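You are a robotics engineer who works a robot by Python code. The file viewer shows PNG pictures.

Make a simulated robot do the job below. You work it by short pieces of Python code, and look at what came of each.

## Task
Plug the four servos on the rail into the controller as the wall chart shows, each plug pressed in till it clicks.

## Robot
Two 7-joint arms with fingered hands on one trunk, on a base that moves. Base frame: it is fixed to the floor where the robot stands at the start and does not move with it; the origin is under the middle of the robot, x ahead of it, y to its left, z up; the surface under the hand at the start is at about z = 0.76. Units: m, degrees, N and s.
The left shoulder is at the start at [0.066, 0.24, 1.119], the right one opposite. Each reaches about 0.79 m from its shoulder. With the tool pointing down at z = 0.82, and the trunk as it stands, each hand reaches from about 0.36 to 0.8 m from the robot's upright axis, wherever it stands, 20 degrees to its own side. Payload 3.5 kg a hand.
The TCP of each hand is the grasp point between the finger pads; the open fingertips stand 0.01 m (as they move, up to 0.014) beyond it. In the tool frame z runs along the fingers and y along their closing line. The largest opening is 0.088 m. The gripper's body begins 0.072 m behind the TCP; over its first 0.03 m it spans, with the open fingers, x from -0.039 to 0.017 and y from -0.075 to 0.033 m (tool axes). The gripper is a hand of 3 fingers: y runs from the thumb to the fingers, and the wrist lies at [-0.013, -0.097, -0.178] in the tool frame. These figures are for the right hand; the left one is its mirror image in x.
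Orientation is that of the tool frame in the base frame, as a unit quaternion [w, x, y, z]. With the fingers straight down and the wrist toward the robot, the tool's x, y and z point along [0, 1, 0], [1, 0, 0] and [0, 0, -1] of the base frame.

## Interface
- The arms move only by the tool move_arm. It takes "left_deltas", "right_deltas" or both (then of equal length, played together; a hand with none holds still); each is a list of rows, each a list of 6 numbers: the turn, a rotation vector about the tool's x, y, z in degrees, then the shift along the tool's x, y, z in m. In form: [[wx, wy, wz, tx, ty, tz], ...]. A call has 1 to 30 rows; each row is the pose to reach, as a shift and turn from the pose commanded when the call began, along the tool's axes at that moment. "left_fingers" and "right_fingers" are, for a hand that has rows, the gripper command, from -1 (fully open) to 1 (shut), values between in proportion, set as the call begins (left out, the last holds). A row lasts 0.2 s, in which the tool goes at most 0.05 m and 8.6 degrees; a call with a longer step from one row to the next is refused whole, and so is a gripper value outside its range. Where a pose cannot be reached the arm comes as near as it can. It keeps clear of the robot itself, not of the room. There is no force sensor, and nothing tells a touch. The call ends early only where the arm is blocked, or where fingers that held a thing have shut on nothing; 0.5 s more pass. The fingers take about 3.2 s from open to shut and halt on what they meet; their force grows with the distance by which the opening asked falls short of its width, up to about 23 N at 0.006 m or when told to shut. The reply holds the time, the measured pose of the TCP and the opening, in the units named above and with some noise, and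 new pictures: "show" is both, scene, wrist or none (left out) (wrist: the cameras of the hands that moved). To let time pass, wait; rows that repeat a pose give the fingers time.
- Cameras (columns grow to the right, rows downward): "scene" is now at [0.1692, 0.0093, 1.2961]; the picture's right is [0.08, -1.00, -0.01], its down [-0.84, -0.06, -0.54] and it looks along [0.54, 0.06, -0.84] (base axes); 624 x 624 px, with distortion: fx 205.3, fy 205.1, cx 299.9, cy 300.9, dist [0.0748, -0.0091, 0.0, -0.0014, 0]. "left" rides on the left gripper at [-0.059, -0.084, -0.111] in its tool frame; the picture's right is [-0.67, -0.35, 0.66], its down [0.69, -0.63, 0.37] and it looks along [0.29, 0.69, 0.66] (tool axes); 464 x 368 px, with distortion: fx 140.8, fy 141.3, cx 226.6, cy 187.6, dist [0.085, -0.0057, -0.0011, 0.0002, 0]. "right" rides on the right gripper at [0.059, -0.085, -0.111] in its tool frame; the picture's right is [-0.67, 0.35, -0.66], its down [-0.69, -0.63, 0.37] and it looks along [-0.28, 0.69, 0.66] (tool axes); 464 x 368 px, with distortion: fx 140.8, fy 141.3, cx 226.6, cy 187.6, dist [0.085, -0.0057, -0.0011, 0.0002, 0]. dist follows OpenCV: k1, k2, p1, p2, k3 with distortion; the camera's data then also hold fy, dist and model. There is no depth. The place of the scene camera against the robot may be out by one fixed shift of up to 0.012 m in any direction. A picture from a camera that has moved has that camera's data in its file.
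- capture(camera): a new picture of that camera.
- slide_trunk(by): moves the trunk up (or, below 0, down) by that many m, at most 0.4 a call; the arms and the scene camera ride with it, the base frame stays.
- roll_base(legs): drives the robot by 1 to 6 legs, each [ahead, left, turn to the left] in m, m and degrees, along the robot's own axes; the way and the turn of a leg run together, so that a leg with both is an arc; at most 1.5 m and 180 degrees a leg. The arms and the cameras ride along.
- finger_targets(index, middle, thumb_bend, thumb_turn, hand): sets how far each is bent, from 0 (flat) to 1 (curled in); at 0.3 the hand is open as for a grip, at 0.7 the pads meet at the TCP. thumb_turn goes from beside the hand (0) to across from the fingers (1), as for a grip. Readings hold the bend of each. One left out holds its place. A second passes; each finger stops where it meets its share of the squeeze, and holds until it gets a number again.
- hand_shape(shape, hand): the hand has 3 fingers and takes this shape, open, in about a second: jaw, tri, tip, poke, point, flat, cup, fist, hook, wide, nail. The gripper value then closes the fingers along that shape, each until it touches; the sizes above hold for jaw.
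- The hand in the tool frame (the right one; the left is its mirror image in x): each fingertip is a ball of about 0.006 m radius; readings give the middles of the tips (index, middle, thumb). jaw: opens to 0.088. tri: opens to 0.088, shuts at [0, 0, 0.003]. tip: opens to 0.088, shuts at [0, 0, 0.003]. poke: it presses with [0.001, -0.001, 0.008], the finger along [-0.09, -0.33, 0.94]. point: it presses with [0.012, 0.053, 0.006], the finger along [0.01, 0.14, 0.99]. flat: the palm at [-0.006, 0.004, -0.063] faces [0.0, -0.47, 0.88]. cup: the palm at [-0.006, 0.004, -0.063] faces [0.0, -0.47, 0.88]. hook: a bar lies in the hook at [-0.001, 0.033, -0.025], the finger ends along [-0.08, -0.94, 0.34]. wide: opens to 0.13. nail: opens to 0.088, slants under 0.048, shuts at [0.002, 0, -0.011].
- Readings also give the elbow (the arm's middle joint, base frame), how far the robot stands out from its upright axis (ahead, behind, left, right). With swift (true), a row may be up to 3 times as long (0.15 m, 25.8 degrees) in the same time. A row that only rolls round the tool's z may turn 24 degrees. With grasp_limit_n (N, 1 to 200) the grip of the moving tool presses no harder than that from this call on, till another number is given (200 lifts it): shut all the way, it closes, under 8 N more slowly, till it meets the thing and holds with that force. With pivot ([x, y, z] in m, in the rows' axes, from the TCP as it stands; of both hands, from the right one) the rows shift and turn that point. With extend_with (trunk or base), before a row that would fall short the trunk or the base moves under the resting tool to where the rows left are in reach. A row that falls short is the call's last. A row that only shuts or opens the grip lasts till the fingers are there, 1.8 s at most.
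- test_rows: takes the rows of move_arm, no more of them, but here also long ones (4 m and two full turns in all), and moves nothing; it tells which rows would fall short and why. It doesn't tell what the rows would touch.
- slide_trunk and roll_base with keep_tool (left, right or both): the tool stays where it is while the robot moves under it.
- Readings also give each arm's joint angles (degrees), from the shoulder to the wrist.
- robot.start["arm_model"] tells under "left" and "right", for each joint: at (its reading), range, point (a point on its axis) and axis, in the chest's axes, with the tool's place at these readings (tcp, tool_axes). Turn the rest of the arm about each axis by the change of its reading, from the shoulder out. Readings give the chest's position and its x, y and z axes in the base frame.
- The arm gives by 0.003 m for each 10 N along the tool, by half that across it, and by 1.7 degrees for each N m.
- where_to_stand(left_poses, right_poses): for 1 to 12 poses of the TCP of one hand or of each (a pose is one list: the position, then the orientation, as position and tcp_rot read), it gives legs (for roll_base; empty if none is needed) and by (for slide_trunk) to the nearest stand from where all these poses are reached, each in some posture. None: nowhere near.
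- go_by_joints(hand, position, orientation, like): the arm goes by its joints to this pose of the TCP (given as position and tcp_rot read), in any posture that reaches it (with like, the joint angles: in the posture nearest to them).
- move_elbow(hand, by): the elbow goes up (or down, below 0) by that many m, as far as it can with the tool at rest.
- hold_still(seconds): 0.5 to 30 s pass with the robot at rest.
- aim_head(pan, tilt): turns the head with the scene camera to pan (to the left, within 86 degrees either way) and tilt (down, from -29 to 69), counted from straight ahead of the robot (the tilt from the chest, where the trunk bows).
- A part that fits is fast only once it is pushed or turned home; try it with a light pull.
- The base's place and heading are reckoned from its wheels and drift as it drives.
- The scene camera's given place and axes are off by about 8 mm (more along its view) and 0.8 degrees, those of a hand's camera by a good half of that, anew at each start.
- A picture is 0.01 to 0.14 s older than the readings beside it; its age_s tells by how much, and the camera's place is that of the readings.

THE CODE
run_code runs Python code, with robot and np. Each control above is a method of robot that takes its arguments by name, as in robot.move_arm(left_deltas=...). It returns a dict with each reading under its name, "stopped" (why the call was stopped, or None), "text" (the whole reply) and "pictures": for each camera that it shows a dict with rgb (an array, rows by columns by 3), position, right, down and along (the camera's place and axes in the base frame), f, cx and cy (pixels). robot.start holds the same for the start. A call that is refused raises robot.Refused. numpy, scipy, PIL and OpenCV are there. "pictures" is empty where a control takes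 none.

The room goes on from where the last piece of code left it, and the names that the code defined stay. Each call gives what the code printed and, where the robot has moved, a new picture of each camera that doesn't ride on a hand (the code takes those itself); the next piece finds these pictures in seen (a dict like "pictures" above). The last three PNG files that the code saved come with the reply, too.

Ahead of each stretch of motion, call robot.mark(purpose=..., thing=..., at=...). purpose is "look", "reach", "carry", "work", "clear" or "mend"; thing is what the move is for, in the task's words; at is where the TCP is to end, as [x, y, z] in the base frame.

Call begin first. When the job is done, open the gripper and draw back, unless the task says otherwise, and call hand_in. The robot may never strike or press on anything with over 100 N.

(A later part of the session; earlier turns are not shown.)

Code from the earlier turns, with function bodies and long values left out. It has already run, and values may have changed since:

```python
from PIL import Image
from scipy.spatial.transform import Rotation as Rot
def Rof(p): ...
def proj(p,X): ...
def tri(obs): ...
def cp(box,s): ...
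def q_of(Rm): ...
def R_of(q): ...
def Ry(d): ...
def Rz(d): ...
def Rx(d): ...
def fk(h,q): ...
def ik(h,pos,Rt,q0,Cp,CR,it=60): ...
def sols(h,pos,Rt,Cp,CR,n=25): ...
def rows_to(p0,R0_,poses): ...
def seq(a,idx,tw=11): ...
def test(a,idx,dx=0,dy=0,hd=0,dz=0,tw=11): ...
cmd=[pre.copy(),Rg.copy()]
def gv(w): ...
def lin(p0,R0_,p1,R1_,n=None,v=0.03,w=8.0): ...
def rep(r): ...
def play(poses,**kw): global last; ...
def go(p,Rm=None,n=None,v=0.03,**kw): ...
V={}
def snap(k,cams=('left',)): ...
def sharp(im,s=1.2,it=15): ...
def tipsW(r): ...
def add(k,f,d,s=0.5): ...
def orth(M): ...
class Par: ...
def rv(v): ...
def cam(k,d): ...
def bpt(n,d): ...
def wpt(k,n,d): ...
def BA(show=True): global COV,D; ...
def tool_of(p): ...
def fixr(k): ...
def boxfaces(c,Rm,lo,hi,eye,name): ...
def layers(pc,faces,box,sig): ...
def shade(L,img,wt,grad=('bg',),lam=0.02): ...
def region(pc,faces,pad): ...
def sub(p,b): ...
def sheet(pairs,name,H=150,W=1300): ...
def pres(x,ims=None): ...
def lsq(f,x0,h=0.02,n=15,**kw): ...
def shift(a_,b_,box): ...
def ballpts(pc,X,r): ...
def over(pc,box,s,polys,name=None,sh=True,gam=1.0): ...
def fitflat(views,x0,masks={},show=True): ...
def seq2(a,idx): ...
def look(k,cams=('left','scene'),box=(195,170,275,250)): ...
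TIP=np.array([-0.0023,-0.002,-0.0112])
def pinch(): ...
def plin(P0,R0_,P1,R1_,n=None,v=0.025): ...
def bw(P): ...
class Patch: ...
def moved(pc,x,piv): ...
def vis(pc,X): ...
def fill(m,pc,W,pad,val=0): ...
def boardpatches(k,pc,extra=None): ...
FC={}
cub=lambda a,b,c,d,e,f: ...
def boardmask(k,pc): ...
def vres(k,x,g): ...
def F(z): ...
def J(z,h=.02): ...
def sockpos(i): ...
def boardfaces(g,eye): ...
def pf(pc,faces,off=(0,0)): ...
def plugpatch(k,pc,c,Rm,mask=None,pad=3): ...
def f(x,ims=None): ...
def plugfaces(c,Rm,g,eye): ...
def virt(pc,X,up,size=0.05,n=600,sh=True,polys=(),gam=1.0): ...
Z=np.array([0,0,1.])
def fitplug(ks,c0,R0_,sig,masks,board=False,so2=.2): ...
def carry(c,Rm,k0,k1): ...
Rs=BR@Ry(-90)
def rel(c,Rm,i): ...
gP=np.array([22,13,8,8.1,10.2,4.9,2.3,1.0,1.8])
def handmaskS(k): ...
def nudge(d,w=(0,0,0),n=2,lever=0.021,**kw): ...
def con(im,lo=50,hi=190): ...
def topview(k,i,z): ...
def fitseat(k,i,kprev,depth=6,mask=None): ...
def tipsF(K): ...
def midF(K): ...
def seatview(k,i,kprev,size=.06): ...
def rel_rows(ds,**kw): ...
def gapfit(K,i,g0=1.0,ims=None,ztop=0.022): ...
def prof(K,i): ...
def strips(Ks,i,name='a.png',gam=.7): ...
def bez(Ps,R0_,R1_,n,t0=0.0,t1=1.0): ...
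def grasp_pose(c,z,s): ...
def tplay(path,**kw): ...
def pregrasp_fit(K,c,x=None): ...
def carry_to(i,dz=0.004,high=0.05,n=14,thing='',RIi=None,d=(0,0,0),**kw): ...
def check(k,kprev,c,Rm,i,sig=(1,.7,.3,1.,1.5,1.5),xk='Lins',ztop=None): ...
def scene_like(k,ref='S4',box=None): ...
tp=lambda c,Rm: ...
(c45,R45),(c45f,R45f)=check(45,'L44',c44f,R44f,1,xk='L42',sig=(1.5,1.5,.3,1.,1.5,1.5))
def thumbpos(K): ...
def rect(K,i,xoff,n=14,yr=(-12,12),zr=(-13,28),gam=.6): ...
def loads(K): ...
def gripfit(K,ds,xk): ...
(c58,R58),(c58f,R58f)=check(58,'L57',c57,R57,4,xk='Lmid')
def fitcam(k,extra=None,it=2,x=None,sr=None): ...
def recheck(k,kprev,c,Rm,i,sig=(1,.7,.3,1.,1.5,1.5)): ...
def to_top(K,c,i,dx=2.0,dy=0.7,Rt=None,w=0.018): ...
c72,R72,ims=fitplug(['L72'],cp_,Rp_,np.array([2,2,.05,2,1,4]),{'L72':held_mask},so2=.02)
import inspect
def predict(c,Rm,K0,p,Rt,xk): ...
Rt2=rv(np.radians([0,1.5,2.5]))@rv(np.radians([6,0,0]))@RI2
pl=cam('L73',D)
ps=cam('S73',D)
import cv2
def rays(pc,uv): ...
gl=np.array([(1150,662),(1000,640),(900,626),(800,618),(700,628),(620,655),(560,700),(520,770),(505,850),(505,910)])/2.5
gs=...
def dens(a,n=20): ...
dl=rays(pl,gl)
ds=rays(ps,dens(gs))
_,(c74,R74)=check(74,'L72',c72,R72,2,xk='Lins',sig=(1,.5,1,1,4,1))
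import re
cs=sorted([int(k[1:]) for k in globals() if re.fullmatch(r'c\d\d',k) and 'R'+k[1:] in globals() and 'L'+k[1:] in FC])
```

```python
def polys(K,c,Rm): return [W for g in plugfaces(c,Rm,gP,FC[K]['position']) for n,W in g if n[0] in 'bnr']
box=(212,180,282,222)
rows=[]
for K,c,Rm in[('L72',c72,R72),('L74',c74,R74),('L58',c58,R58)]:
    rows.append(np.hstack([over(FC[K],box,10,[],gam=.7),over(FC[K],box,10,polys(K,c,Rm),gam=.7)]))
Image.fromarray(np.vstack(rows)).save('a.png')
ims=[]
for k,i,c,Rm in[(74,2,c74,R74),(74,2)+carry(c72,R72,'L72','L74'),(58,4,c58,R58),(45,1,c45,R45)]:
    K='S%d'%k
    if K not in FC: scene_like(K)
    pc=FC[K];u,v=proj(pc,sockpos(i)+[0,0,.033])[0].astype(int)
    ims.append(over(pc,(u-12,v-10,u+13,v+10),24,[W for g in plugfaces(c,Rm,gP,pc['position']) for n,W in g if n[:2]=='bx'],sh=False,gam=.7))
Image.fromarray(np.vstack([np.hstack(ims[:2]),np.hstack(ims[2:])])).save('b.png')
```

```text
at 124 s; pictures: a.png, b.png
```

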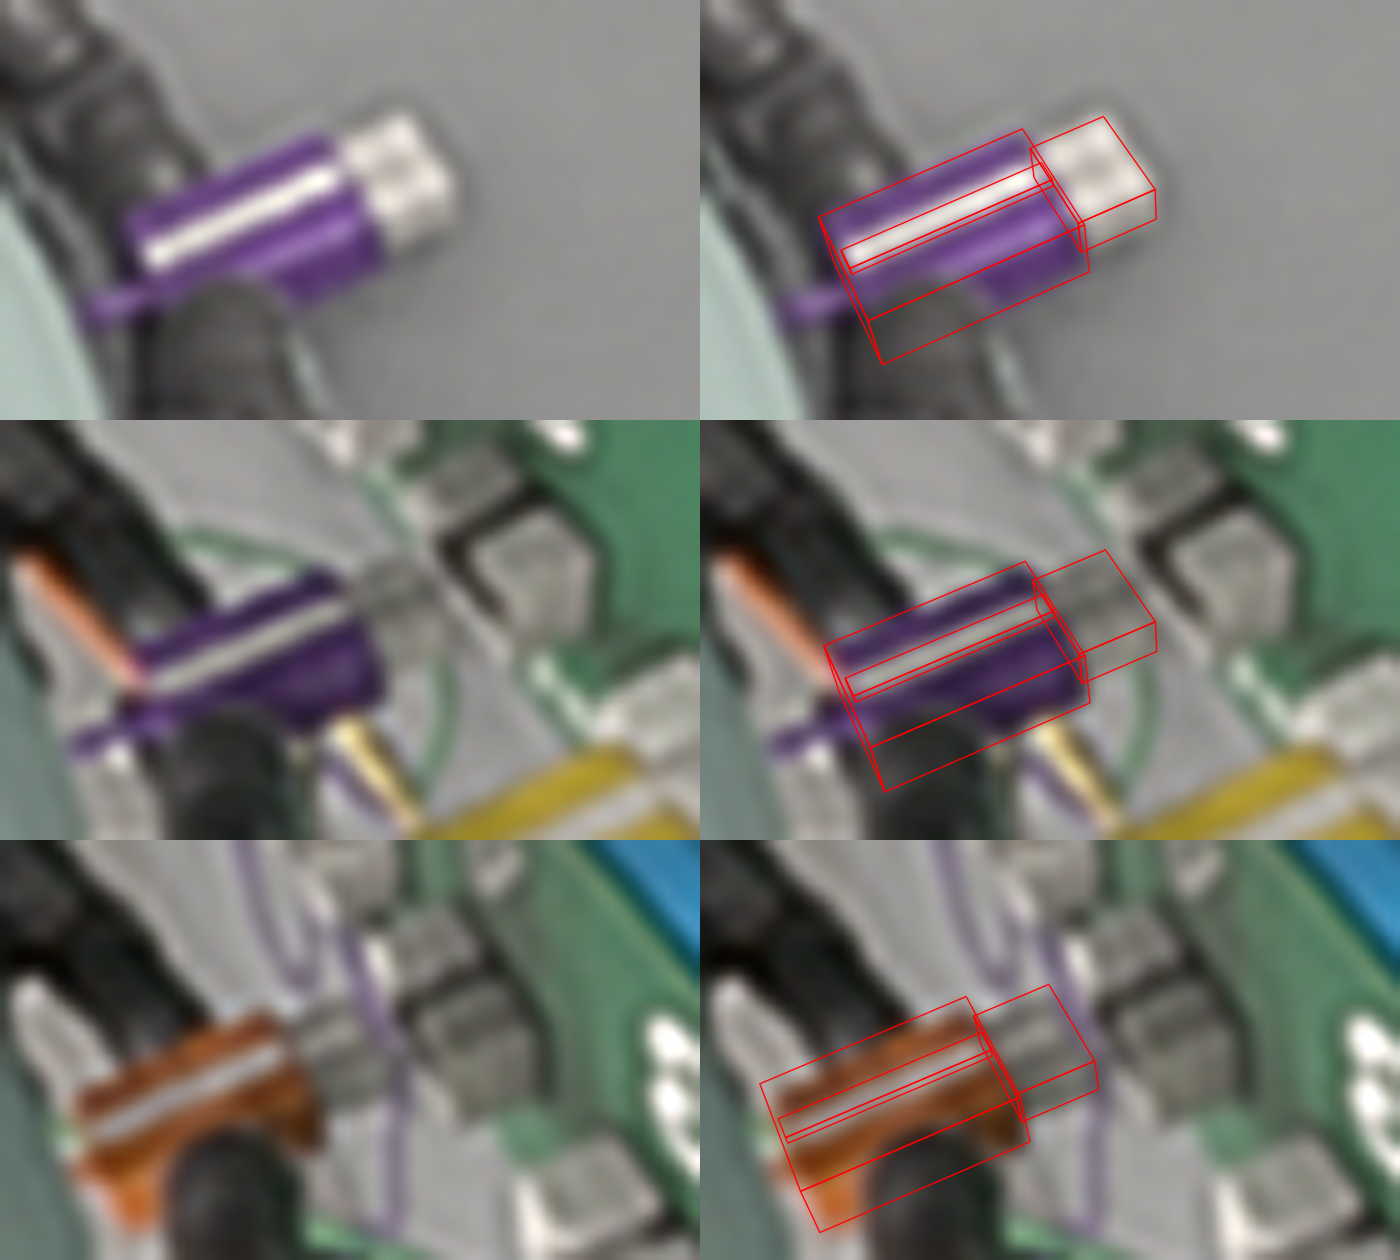

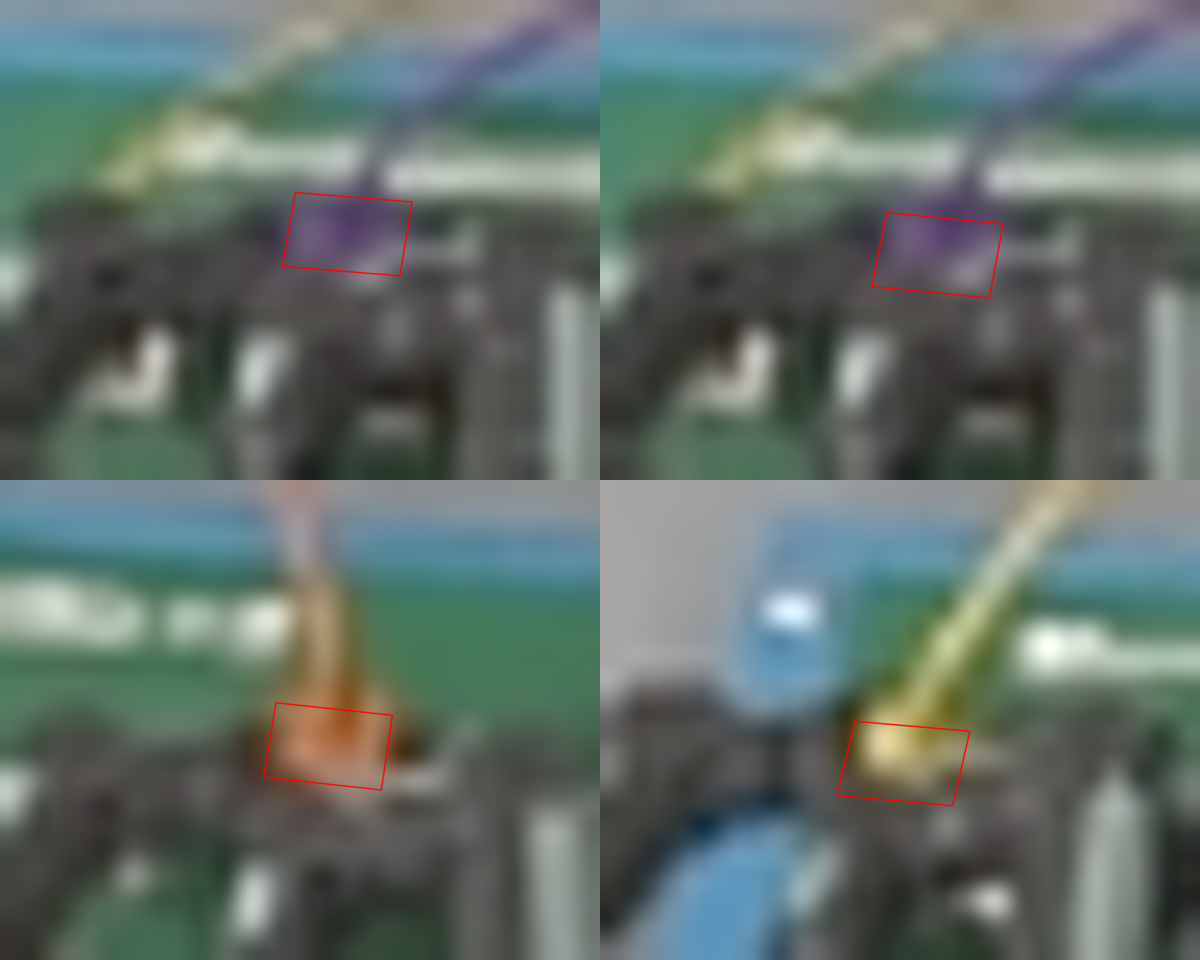

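```python
robot.mark(purpose="carry",thing="WRIST servo plug to channel 2",at=[float(x) for x in cmd[0]+[-.003,.0006,-.0017]])
nudge([-3.0,0.6,-1.7],n=2)
cb=c74+np.array([-.8,.55,.1])/1000
_,(c75,R75)=check(75,'L74',cb,R74,2,xk='L74',sig=(1,.2,.7,1,3,1))
```

```text
t 124.8 stop None pos [0.3687 0.1185 0.8061] err mm [ 0.1 -0.8 -1.1] rot [ 0.03  0.02 -0.05] gap 0.0071
   tips [-0.002, 0.0091, -0.0103] [-0.0024, -0.0123, -0.011] q [-0.7, 49.6, -56.0, 131.6, -17.9, -40.1, -7.2] elb [0.0939, 0.458, 0.9704] chest [0.0623, 0.0003, 1.1869]
L75 [-0.42 -0.41 -2.48  0.37  0.58  0.21] rms 0.56
rigid tip-socket mm [ 1.48 -0.3   1.29] top [ 1.1  -2.46 31.31] tilt [ 4.1 -0.7  0.7]
['L75'] [ 0.55 -0.05 -0.64  0.87 -1.86  0.06  0.01 -0.  ] [0.07 0.09 0.14 0.48 0.62 0.39]
tip-socket mm [ 2.38 -0.39  1.85] top [ 1.02 -2.53 31.85] tilt [ 4.1 -2.6  1.5]
S75 shift [ 0.1372 -0.4025] unexpl [-0.0245 -0.0154]
at 125 s; pictures: scene, a.png
```

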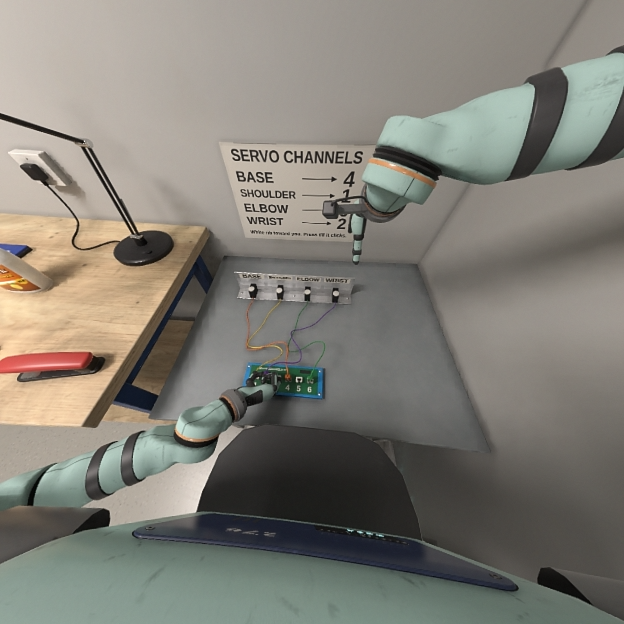

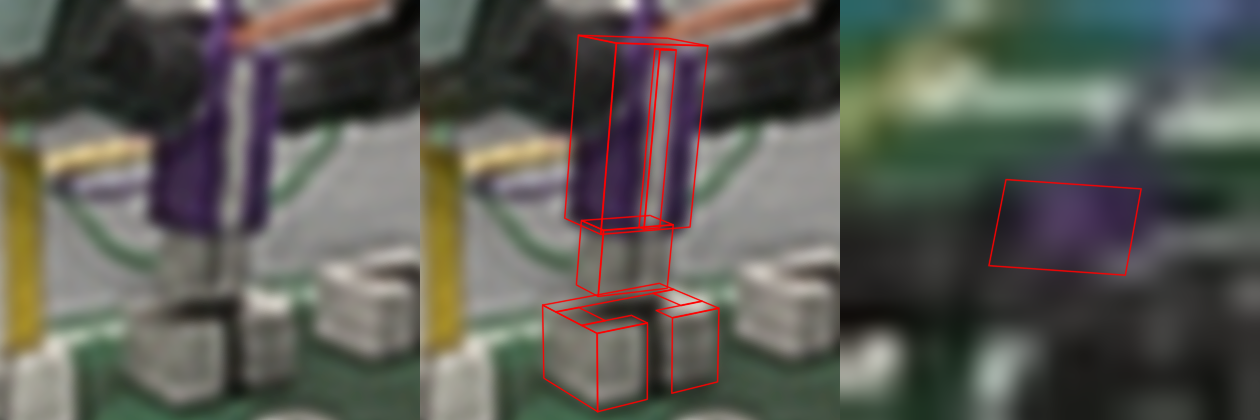

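```python
ims=[virt(FC[K],sockpos(2)+[0,0.008,.018],Z,.085,700,gam=.55) for K in('L74','L75')]
Image.fromarray(np.hstack(ims)).save('a.png')
box=(212,180,282,222)
Image.fromarray(np.vstack([np.hstack([over(FC[K],box,10,[],gam=.7),over(FC[K],box,10,polys(K,c,Rm),gam=.7)]) for K,c,Rm in[('L74',c74,R74),('L75',c75,R75)]])).save('b.png')
for K in('L74','L75'): print((midF(K)-sockpos(2))*1000)
```

```text
[-1.1381 -1.386  27.6336]
[-2.7069 -1.0937 25.9206]
at 125 s; pictures: a.png, b.png
```

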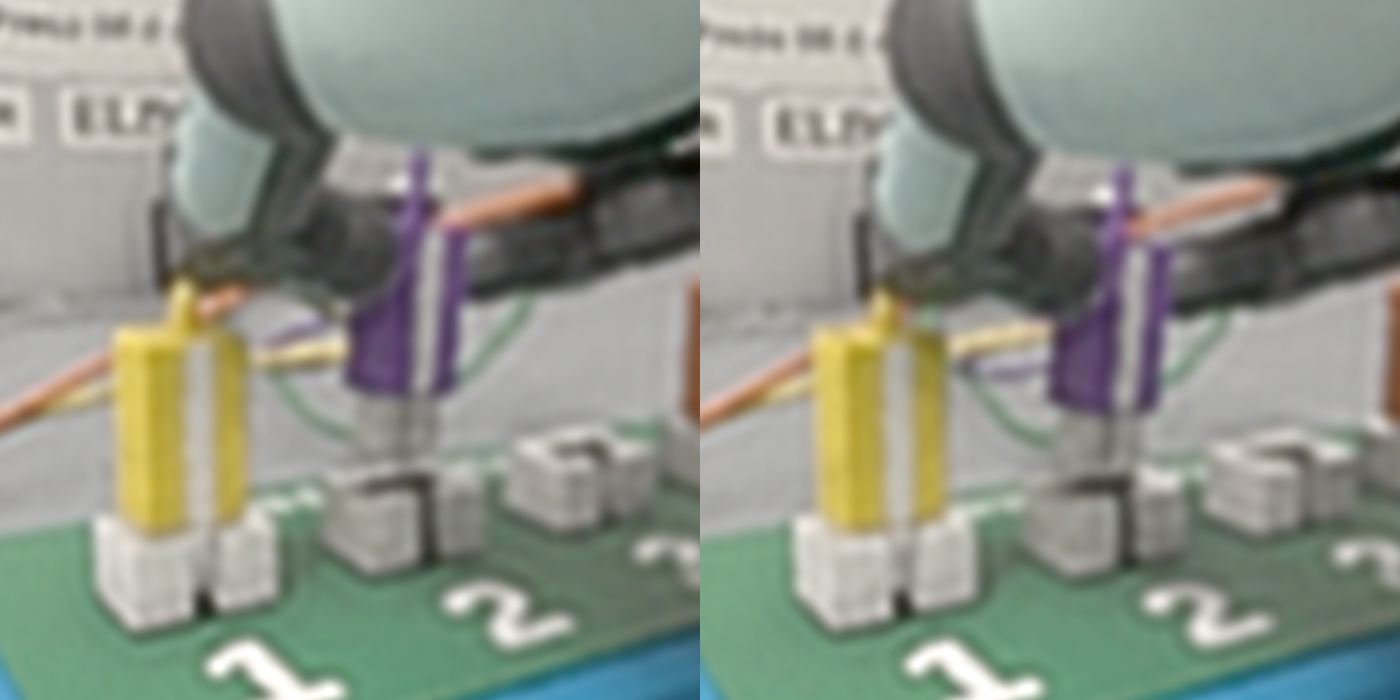

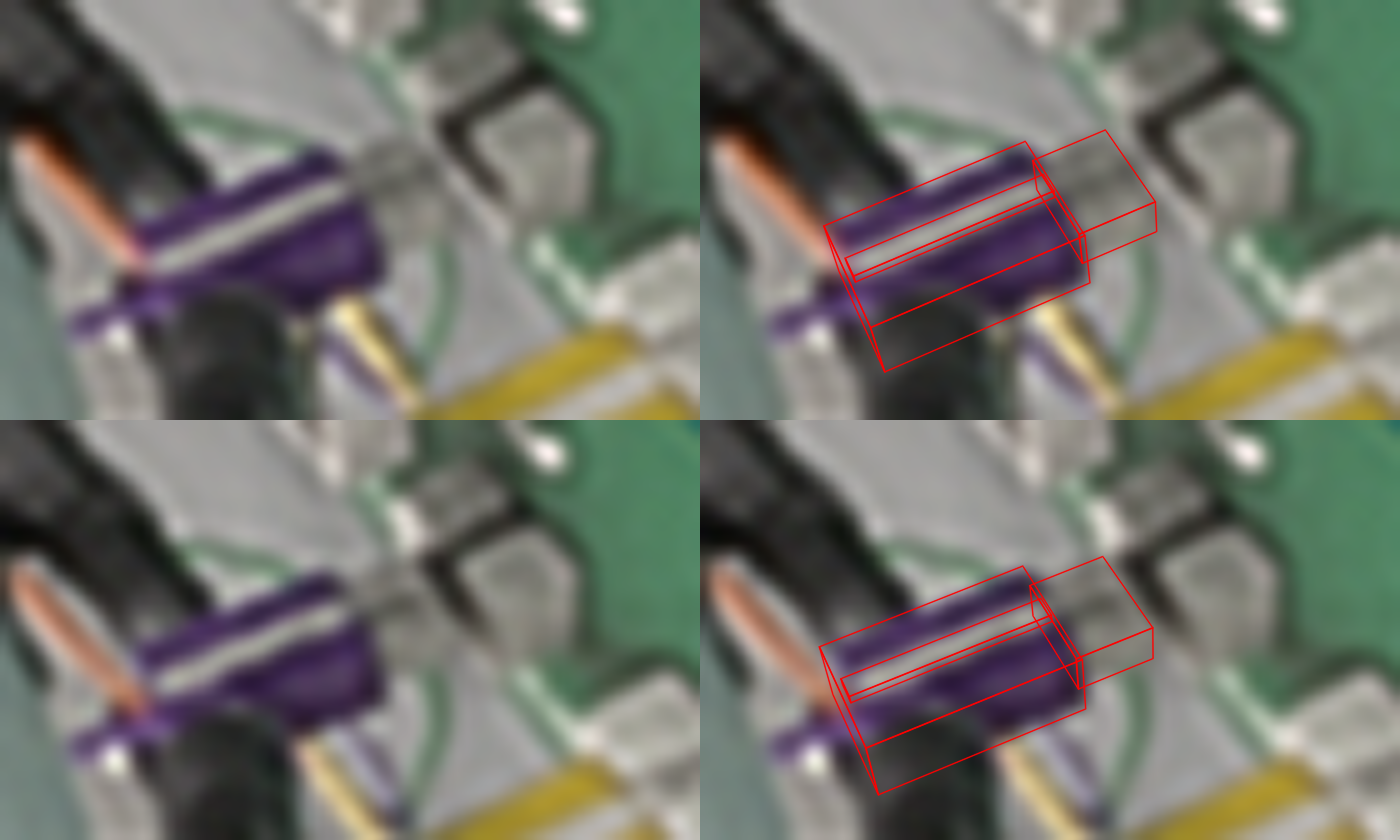

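```python
nudge([-1.9,0.3,-1.1],w=(0.3,1.8,-0.8),n=2,lever=0.0245)
_,(c76,R76)=check(76,'L75',c75,R75,2,xk='L75',sig=(1,.2,.7,1,3,1))
print((midF('L76')-sockpos(2))*1000)
```

```text
t 125.7 stop None pos [0.3684 0.1197 0.8062] err mm [1.1 0.4 0.4] rot [-0.07  0.19  0.16] gap 0.0071
   tips [-0.002, 0.0091, -0.0103] [-0.0024, -0.0123, -0.011] q [0.9, 50.6, -56.8, 132.3, -14.2, -41.4, -7.5] elb [0.0999, 0.4596, 0.9732] chest [0.0625, 0.0003, 1.1869]
L76 [-2.35  0.08 -3.1   0.38  0.58  0.13] rms 0.56
rigid tip-socket mm [-0.08 -0.01  0.72] top [-0.51 -2.25 30.73] tilt [ 4.3 -0.8  0.8]
['L76'] [-0.54  0.   -1.35  0.85 -0.56 -1.47  0.01  0.  ] [0.08 0.09 0.14 0.47 0.61 0.41]
tip-socket mm [1.36 0.26 0.22] top [ 0.65 -2.76 30.16] tilt [ 5.7 -1.4  1.6]
S76 shift [ 0.1539 -0.3744] unexpl [-0.0289 -0.008 ]
[-4.4048 -0.7609 24.9324]
at 126 s; pictures: scene, a.png
```

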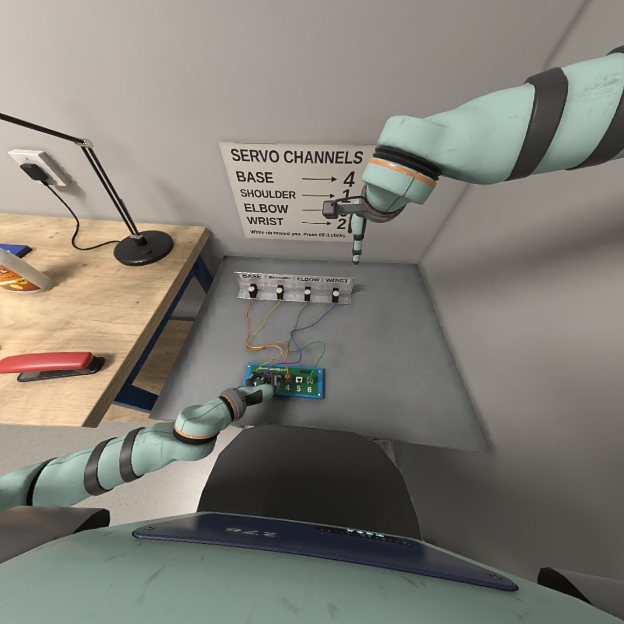

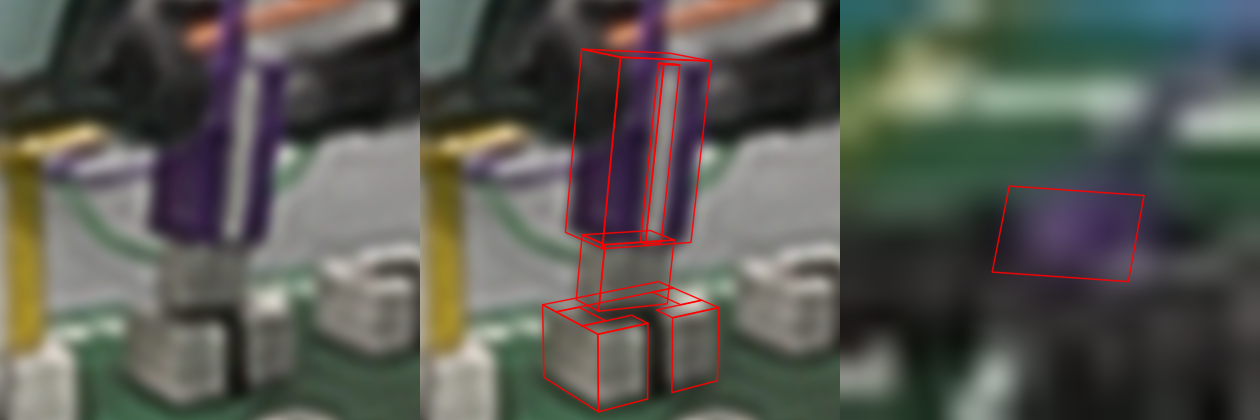

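```python
box=(212,180,272,226)
Image.fromarray(np.vstack([np.hstack([over(FC[K],box,12,[],gam=.5) for K in ks]) for ks in[('L72','L74'),('L75','L76')]])).save('b.png')
ims=[virt(FC[K],sockpos(2)+[0,0.008,.018],Z,.075,700,gam=.55) for K in('L75','L76')]
Image.fromarray(np.hstack(ims)).save('a.png')
print({k:v for k,v in last.items() if k.startswith('left')})
```

```text
{'left_position': [0.3684, 0.1197, 0.8062], 'left_tcp_rot': [-0.039, 0.879, -0.002, 0.475], 'left_finger_gap': 0.0071, 'left_shape': 'nail', 'left_bend': [0.73, 0.99, 0.5, 1.0], 'left_fingertips': [[-0.002, 0.0091, -0.0103], [0.0073, -0.0017, -0.0469], [-0.0024, -0.0123, -0.011]], 'left_joint angles': [0.9, 50.6, -56.8, 132.3, -14.2, -41.4, -7.5], 'left_elbow': [0.0999, 0.4596, 0.9732], "left joints allow a turn about the tool's z of": [200.0, -50.0]}
at 126 s; pictures: b.png, a.png
```

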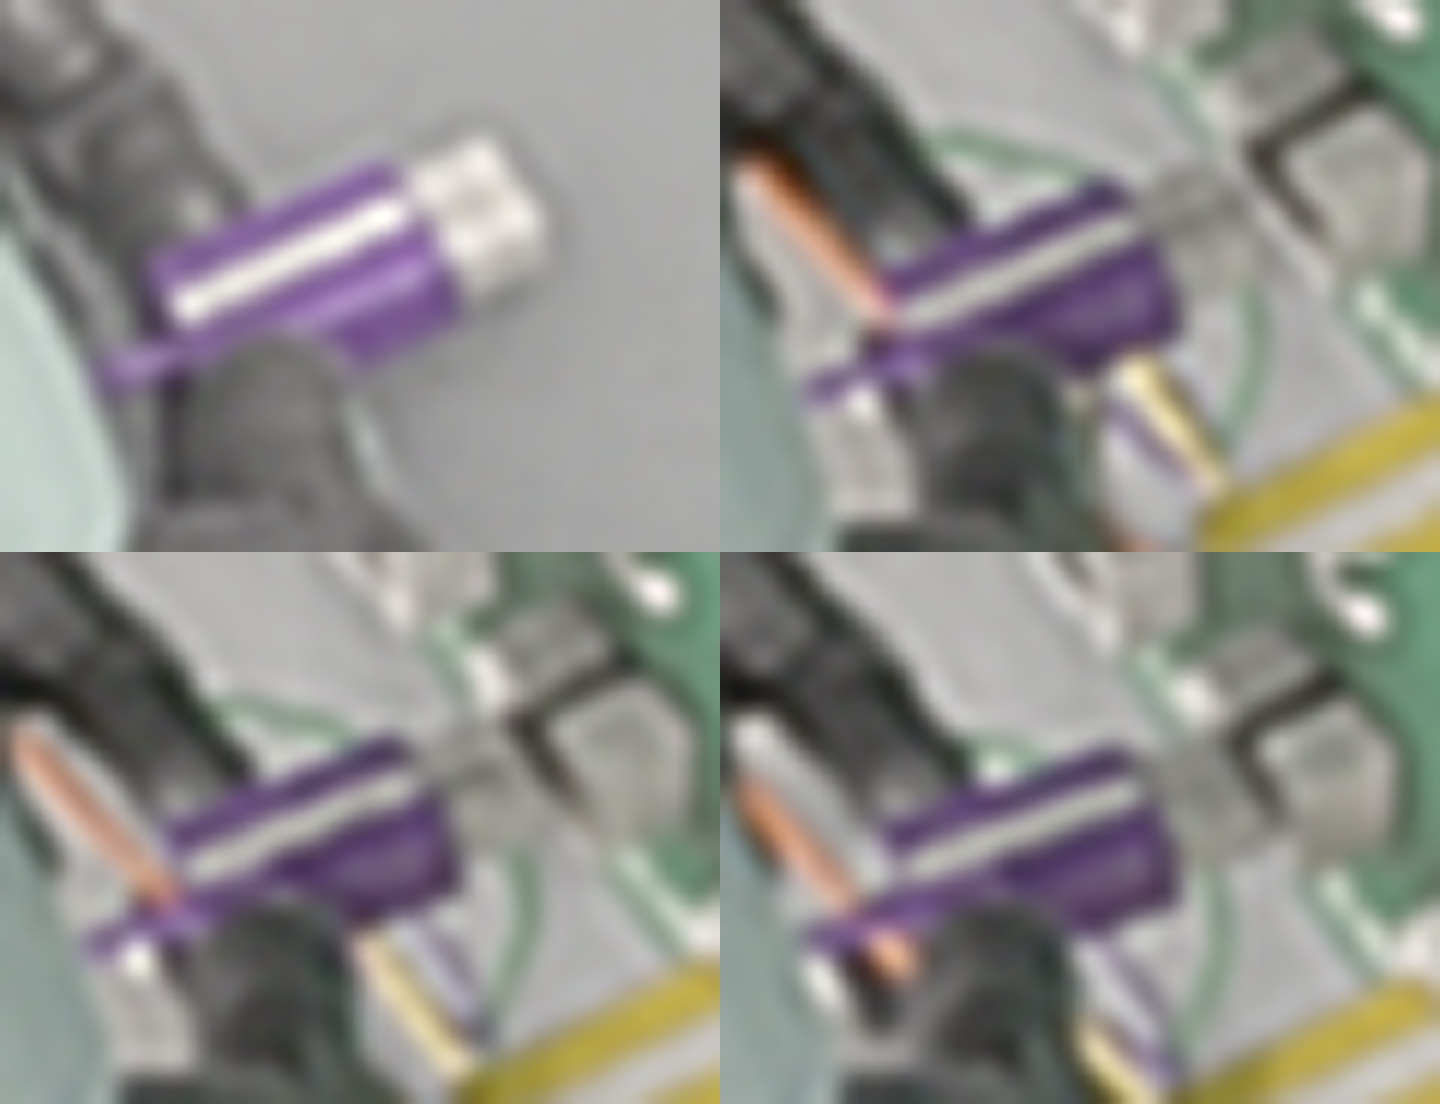

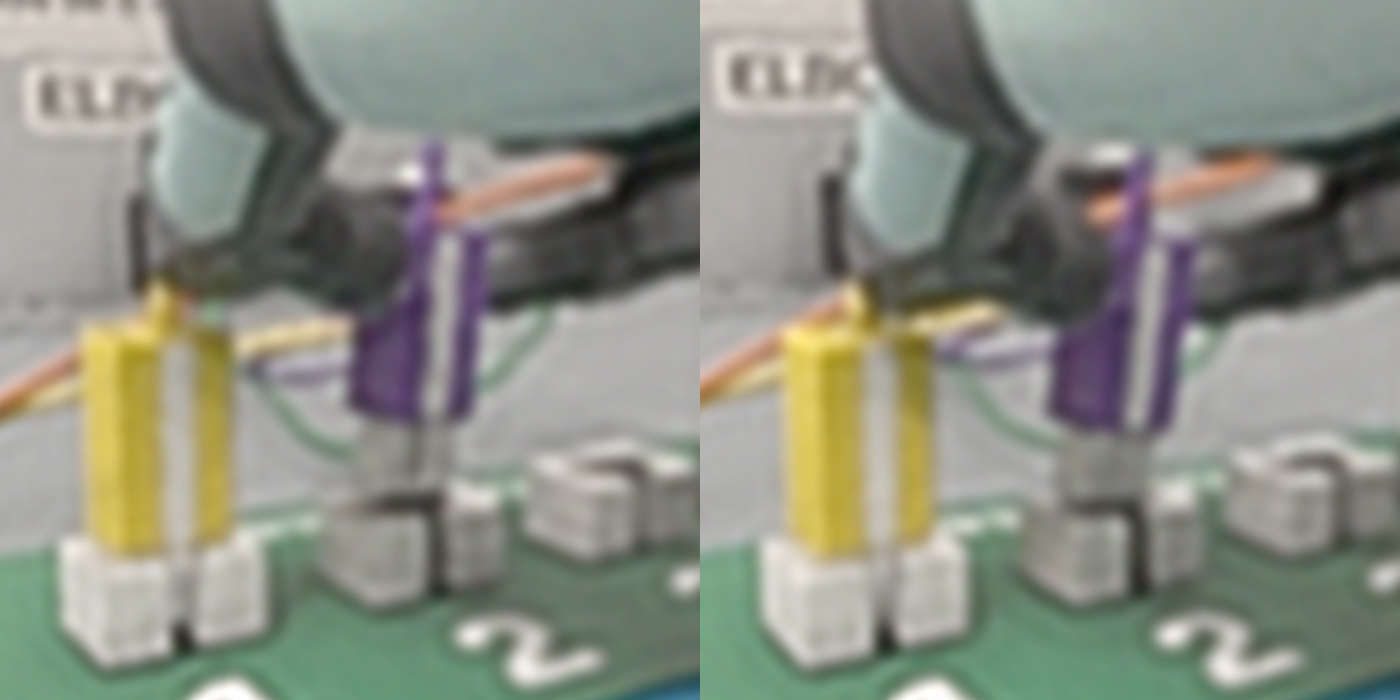

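```python
_,(c76,R76)=recheck(76,'L75',c75,R75,2,sig=(1,.1,1,.5,6,.15))
ims=[]
for k,i,c,Rm in[(74,2,c74,R74),(75,2,c75,R75),(76,2,c76,R76),(58,4,c58,R58)]:
    K='S%d'%k
    pc=FC[K];u,v=proj(pc,sockpos(i)+[0,0,.033])[0].astype(int)
    ims.append(over(pc,(u-12,v-10,u+13,v+10),24,[W for g in plugfaces(c,Rm,gP,pc['position']) for n,W in g if n[:2]=='bx'],sh=False,gam=.7))
Image.fromarray(np.vstack([np.hstack(ims[:2]),np.hstack(ims[2:])])).save('b.png')
Image.fromarray(over(FC['S76'],(230,280,350,410),9,[],gam=.8)).save('c.png')
```

```text
rigid tip-socket mm [-0.08 -0.01  0.72] top [-0.51 -2.25 30.73] tilt [ 4.3 -0.8  0.8]
['L76'] [-0.41 -0.02 -1.39  0.26 -2.49 -0.04  0.01 -0.  ] [0.07 0.05 0.1  0.25 0.41 0.07]
tip-socket mm [1.67 0.03 0.34] top [-0.07 -2.25 30.3 ] tilt [ 4.3 -3.3  0.9]
S76 shift [ 0.1539 -0.3744] unexpl [-0.0289 -0.008 ]
at 126 s; pictures: a.png, b.png, c.png
```

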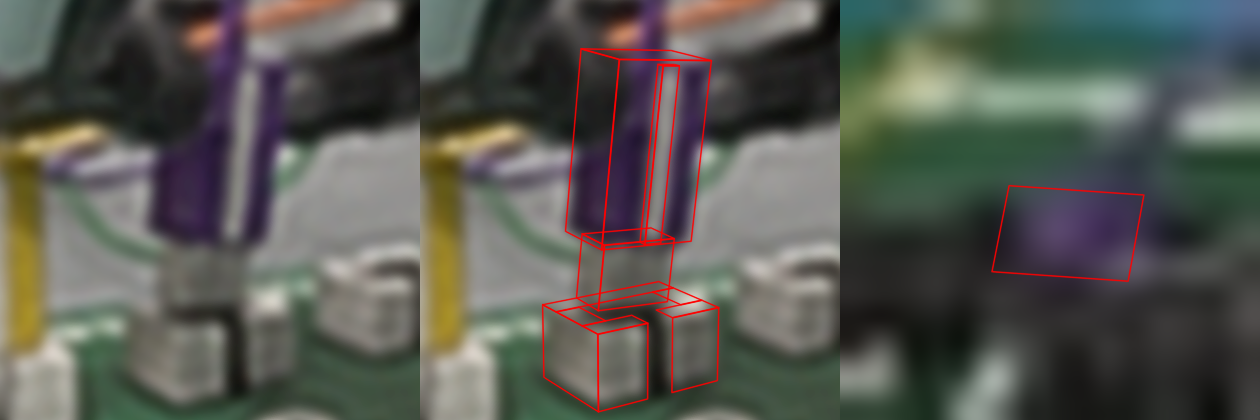

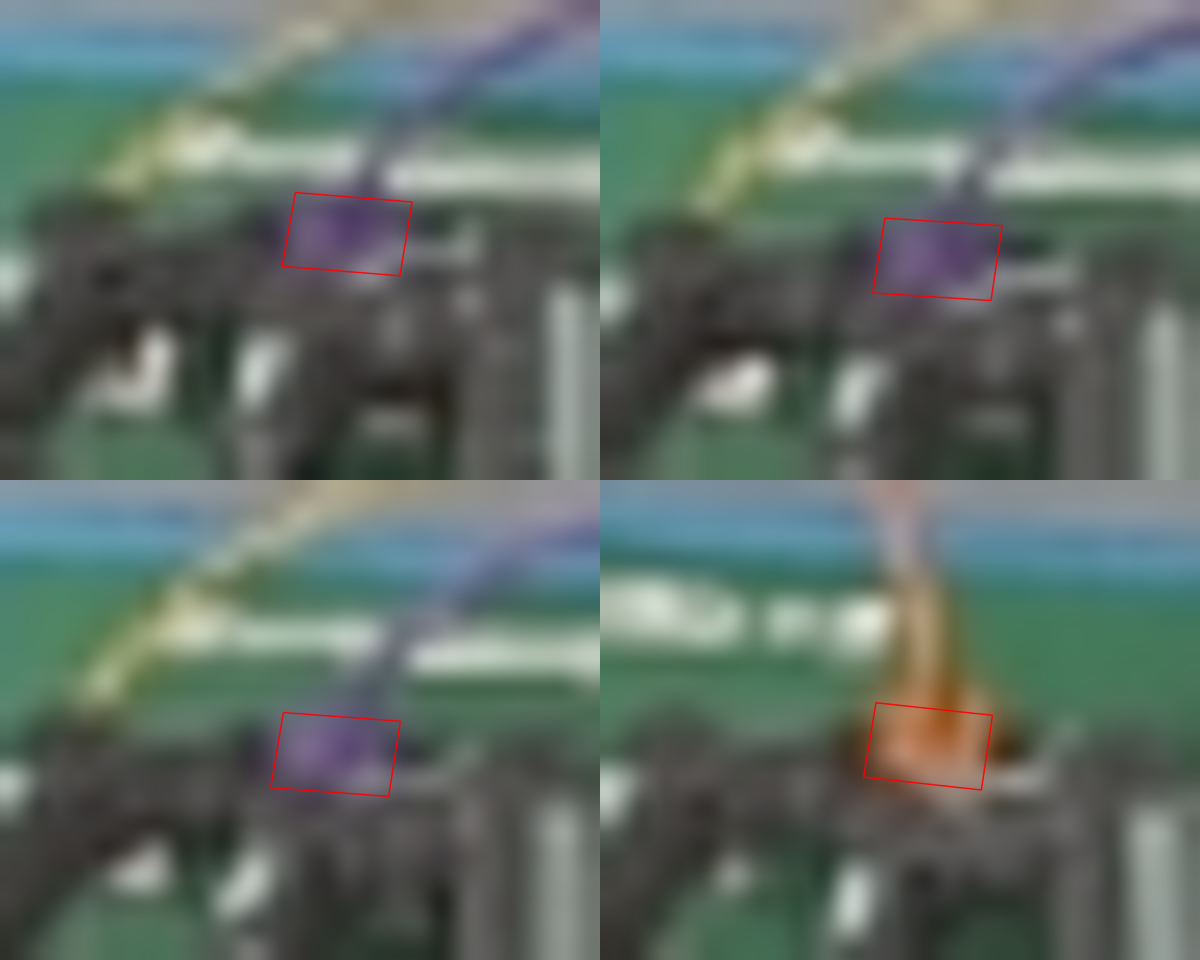

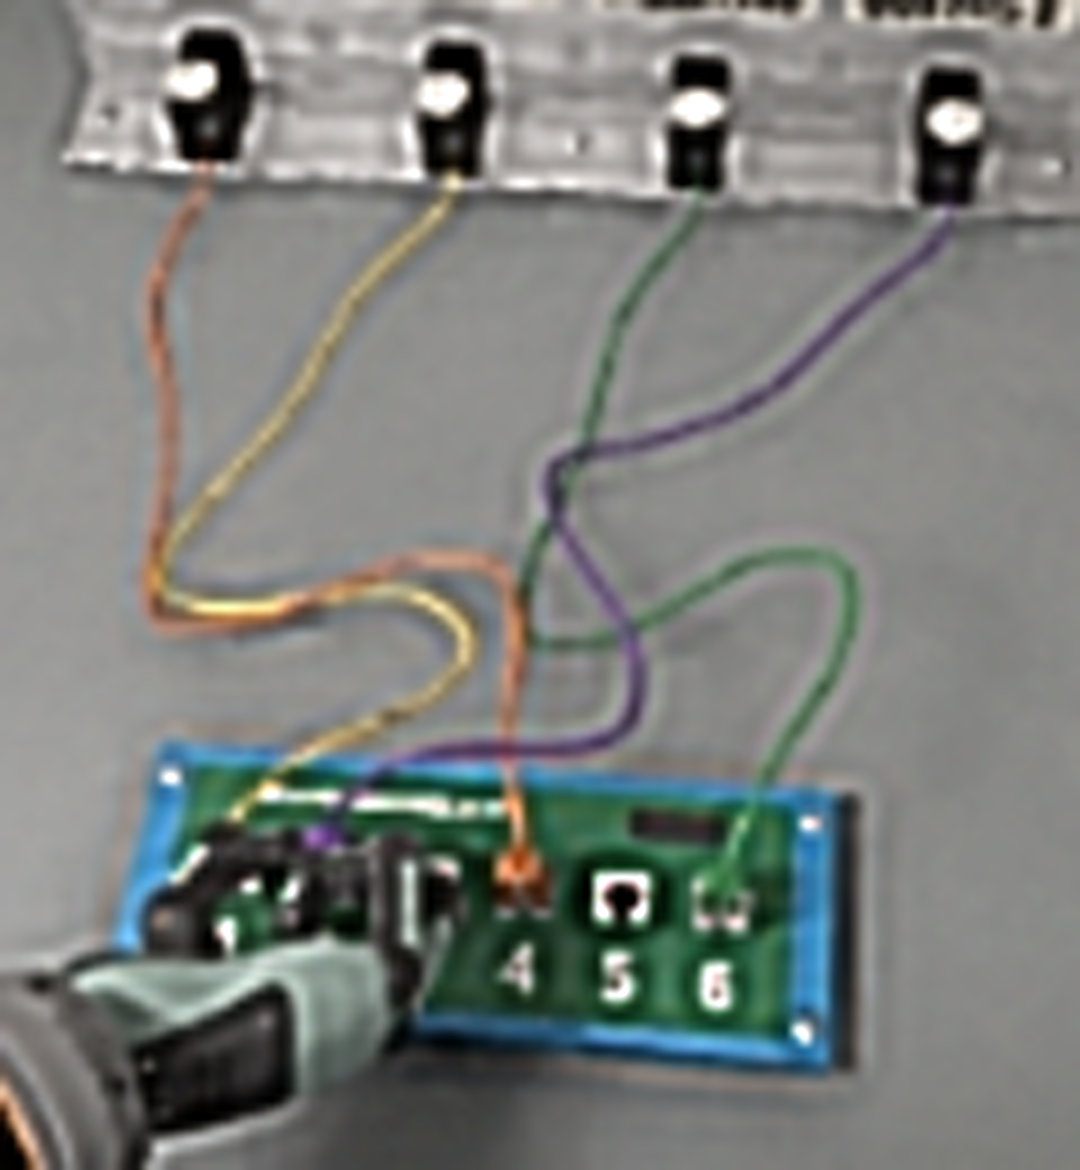

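```python
robot.mark(purpose="work",thing="press WRIST servo plug into channel 2",at=[float(x) for x in cmd[0]+[-.001,0,-.008]])
rel_rows([[-1.5,0,0.1],[-1.9,0,-0.8],[-1.6,0.1,-2.2],[-1.1,0.2,-3.4]])
_,(c77,R77)=check(77,'L76',c76,R76,2,xk='L76',sig=(1,.3,1,.5,6,.5))
print((midF('L77')-sockpos(2))*1000)
ims=[virt(FC[K],sockpos(2)+[0,0.008,.018],Z,.075,700,gam=.55) for K in('L76','L77')]
Image.fromarray(np.hstack(ims)).save('b.png')
```

```text
t 127.0 stop None pos [0.3665 0.1182 0.8038] err mm [ 0.3 -1.3  1.4] rot [-0.23  0.19  0.21] gap 0.0072
   tips [-0.002, 0.0091, -0.0103] [-0.0011, -0.0119, -0.0111] q [0.4, 50.3, -56.8, 131.8, -14.9, -40.8, -7.5] elb [0.0976, 0.4566, 0.9727] chest [0.0622, 0.0001, 1.1869]
L77 [-1.06 -0.04 -1.69  0.32  0.55  0.1 ] rms 0.55
rigid tip-socket mm [ 0.45 -0.71 -2.3 ] top [-1.22 -2.92 27.67] tilt [ 4.2 -3.2  1. ]
['L77'] [ 0.34  0.02 -1.11  0.08 -2.57 -0.24 -0.01 -0.  ] [0.08 0.11 0.15 0.24 0.47 0.24]
tip-socket mm [ 1.9  -0.65 -1.86] top [-1.11 -3.01 27.99] tilt [ 4.5 -5.8  1. ]
S77 shift [ 0.092  -0.3989] unexpl [-0.0376  0.0124]
[-5.5604 -1.4538 22.3065]
at 127 s; pictures: scene, a.png, b.png
```

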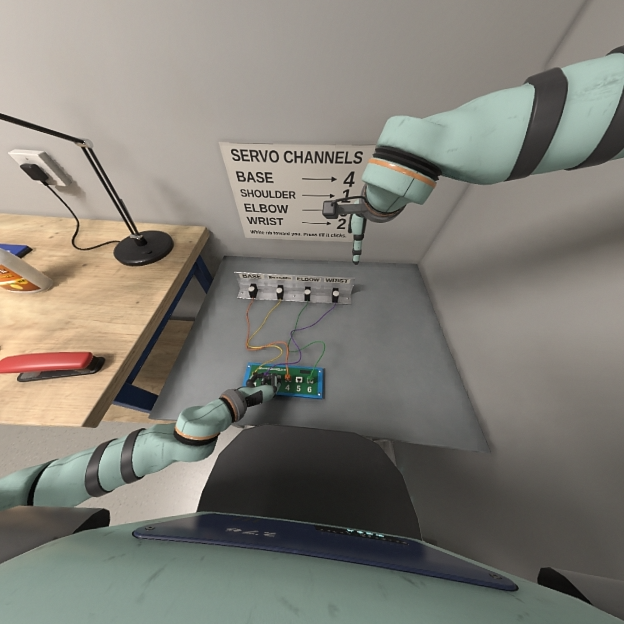

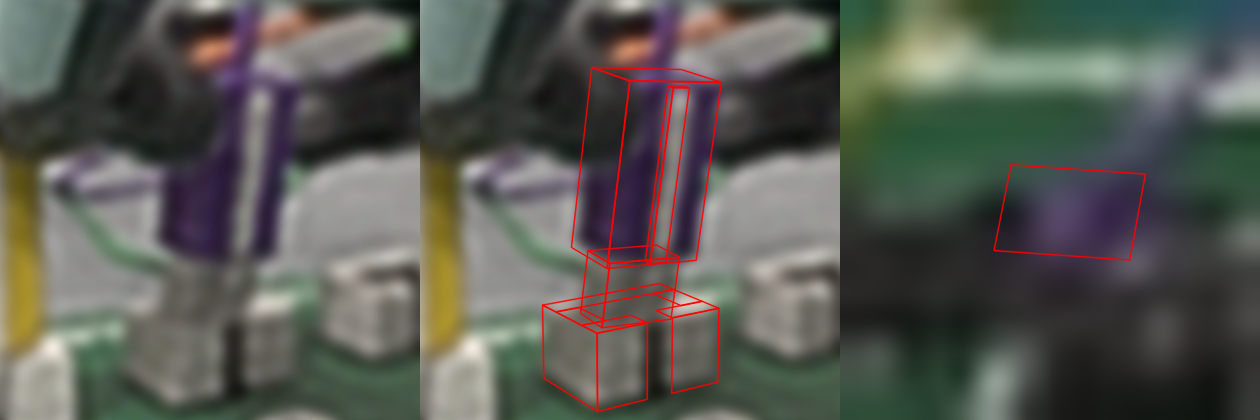

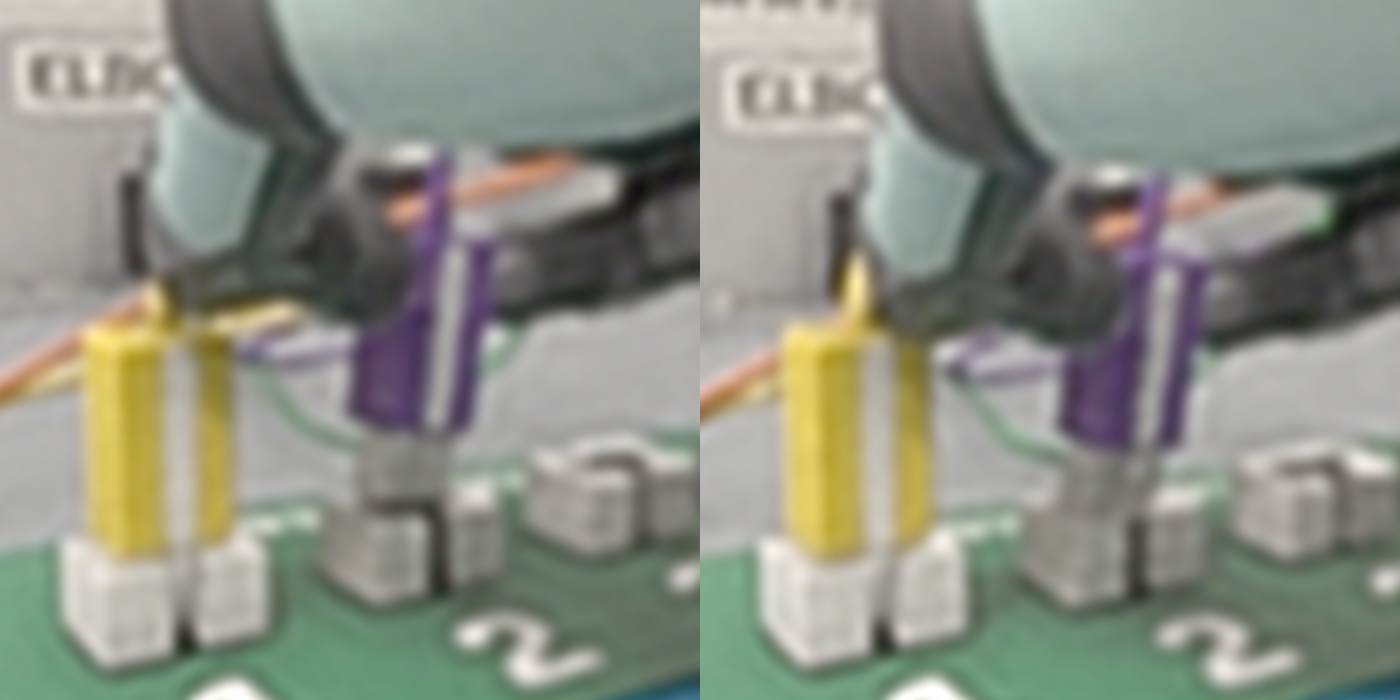

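```python
def rows_w(L,**kw):
    P0=pinch();R0=cmd[1].copy();path=[]
    for d,w in L:
        Rt=rv(np.radians(w))@R0;path.append((P0+np.array(d)/1000-Rt@TIP,Rt))
    return tplay(path,**kw)
rows_w([([1.2,.6,-.5],[2.5,0,0]),([2.2,1.1,-1.3],[5,0,0]),([2.4,1.2,-2.8],[7,0,0]),([2.4,1.2,-4.3],[7,0,0]),([2.4,1.2,-5.6],[7,0,0])],grasp_limit_n=16,left_fingers=1.0)
cb=c77+np.array([-1.4,.95,.45])/1000
_,(c78,R78)=check(78,'L77',cb,R77,2,xk='L77',sig=(2,1,1,1,6,6))
print((midF('L78')-sockpos(2))*1000)
ims=[virt(FC[K],sockpos(2)+[0,0.008,.018],Z,.075,700,gam=.55) for K in('L77','L78')]
Image.fromarray(np.hstack(ims)).save('b.png')
```

```text
t 128.4 stop None pos [0.3677 0.1201 0.7992] err mm [-0.9 -1.2  2.6] rot [-0.12 -0.06 -0.13] gap 0.0073
   tips [-0.002, 0.0091, -0.0103] [-0.0001, -0.0116, -0.012] q [3.6, 49.1, -59.5, 132.2, -9.6, -50.0, -11.3] elb [0.1118, 0.4533, 0.968] chest [0.0612, -0.0001, 1.1862]
L78 [-1.33 -0.01 -3.21  0.3   0.57  0.08] rms 0.52
rigid tip-socket mm [ 2.71  3.58 -4.89] top [-0.41 -2.35 24.45] tilt [11.4 -6.   0.2]
['L78'] [ 2.06 -3.2   0.17 -0.19 -2.45 10.69 -0.   -0.  ] [0.17 0.23 0.31 0.47 1.06 0.77]
tip-socket mm [ 2.71 -1.46 -3.64] top [-1.69 -1.79 26.13] tilt [ 0.7 -8.4 -0.8]
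S78 shift [-0.118  -0.4842] unexpl [-0.071   0.0143]
[-3.4477 -0.9733 18.4312]
at 129 s; pictures: scene, a.png, b.png
```

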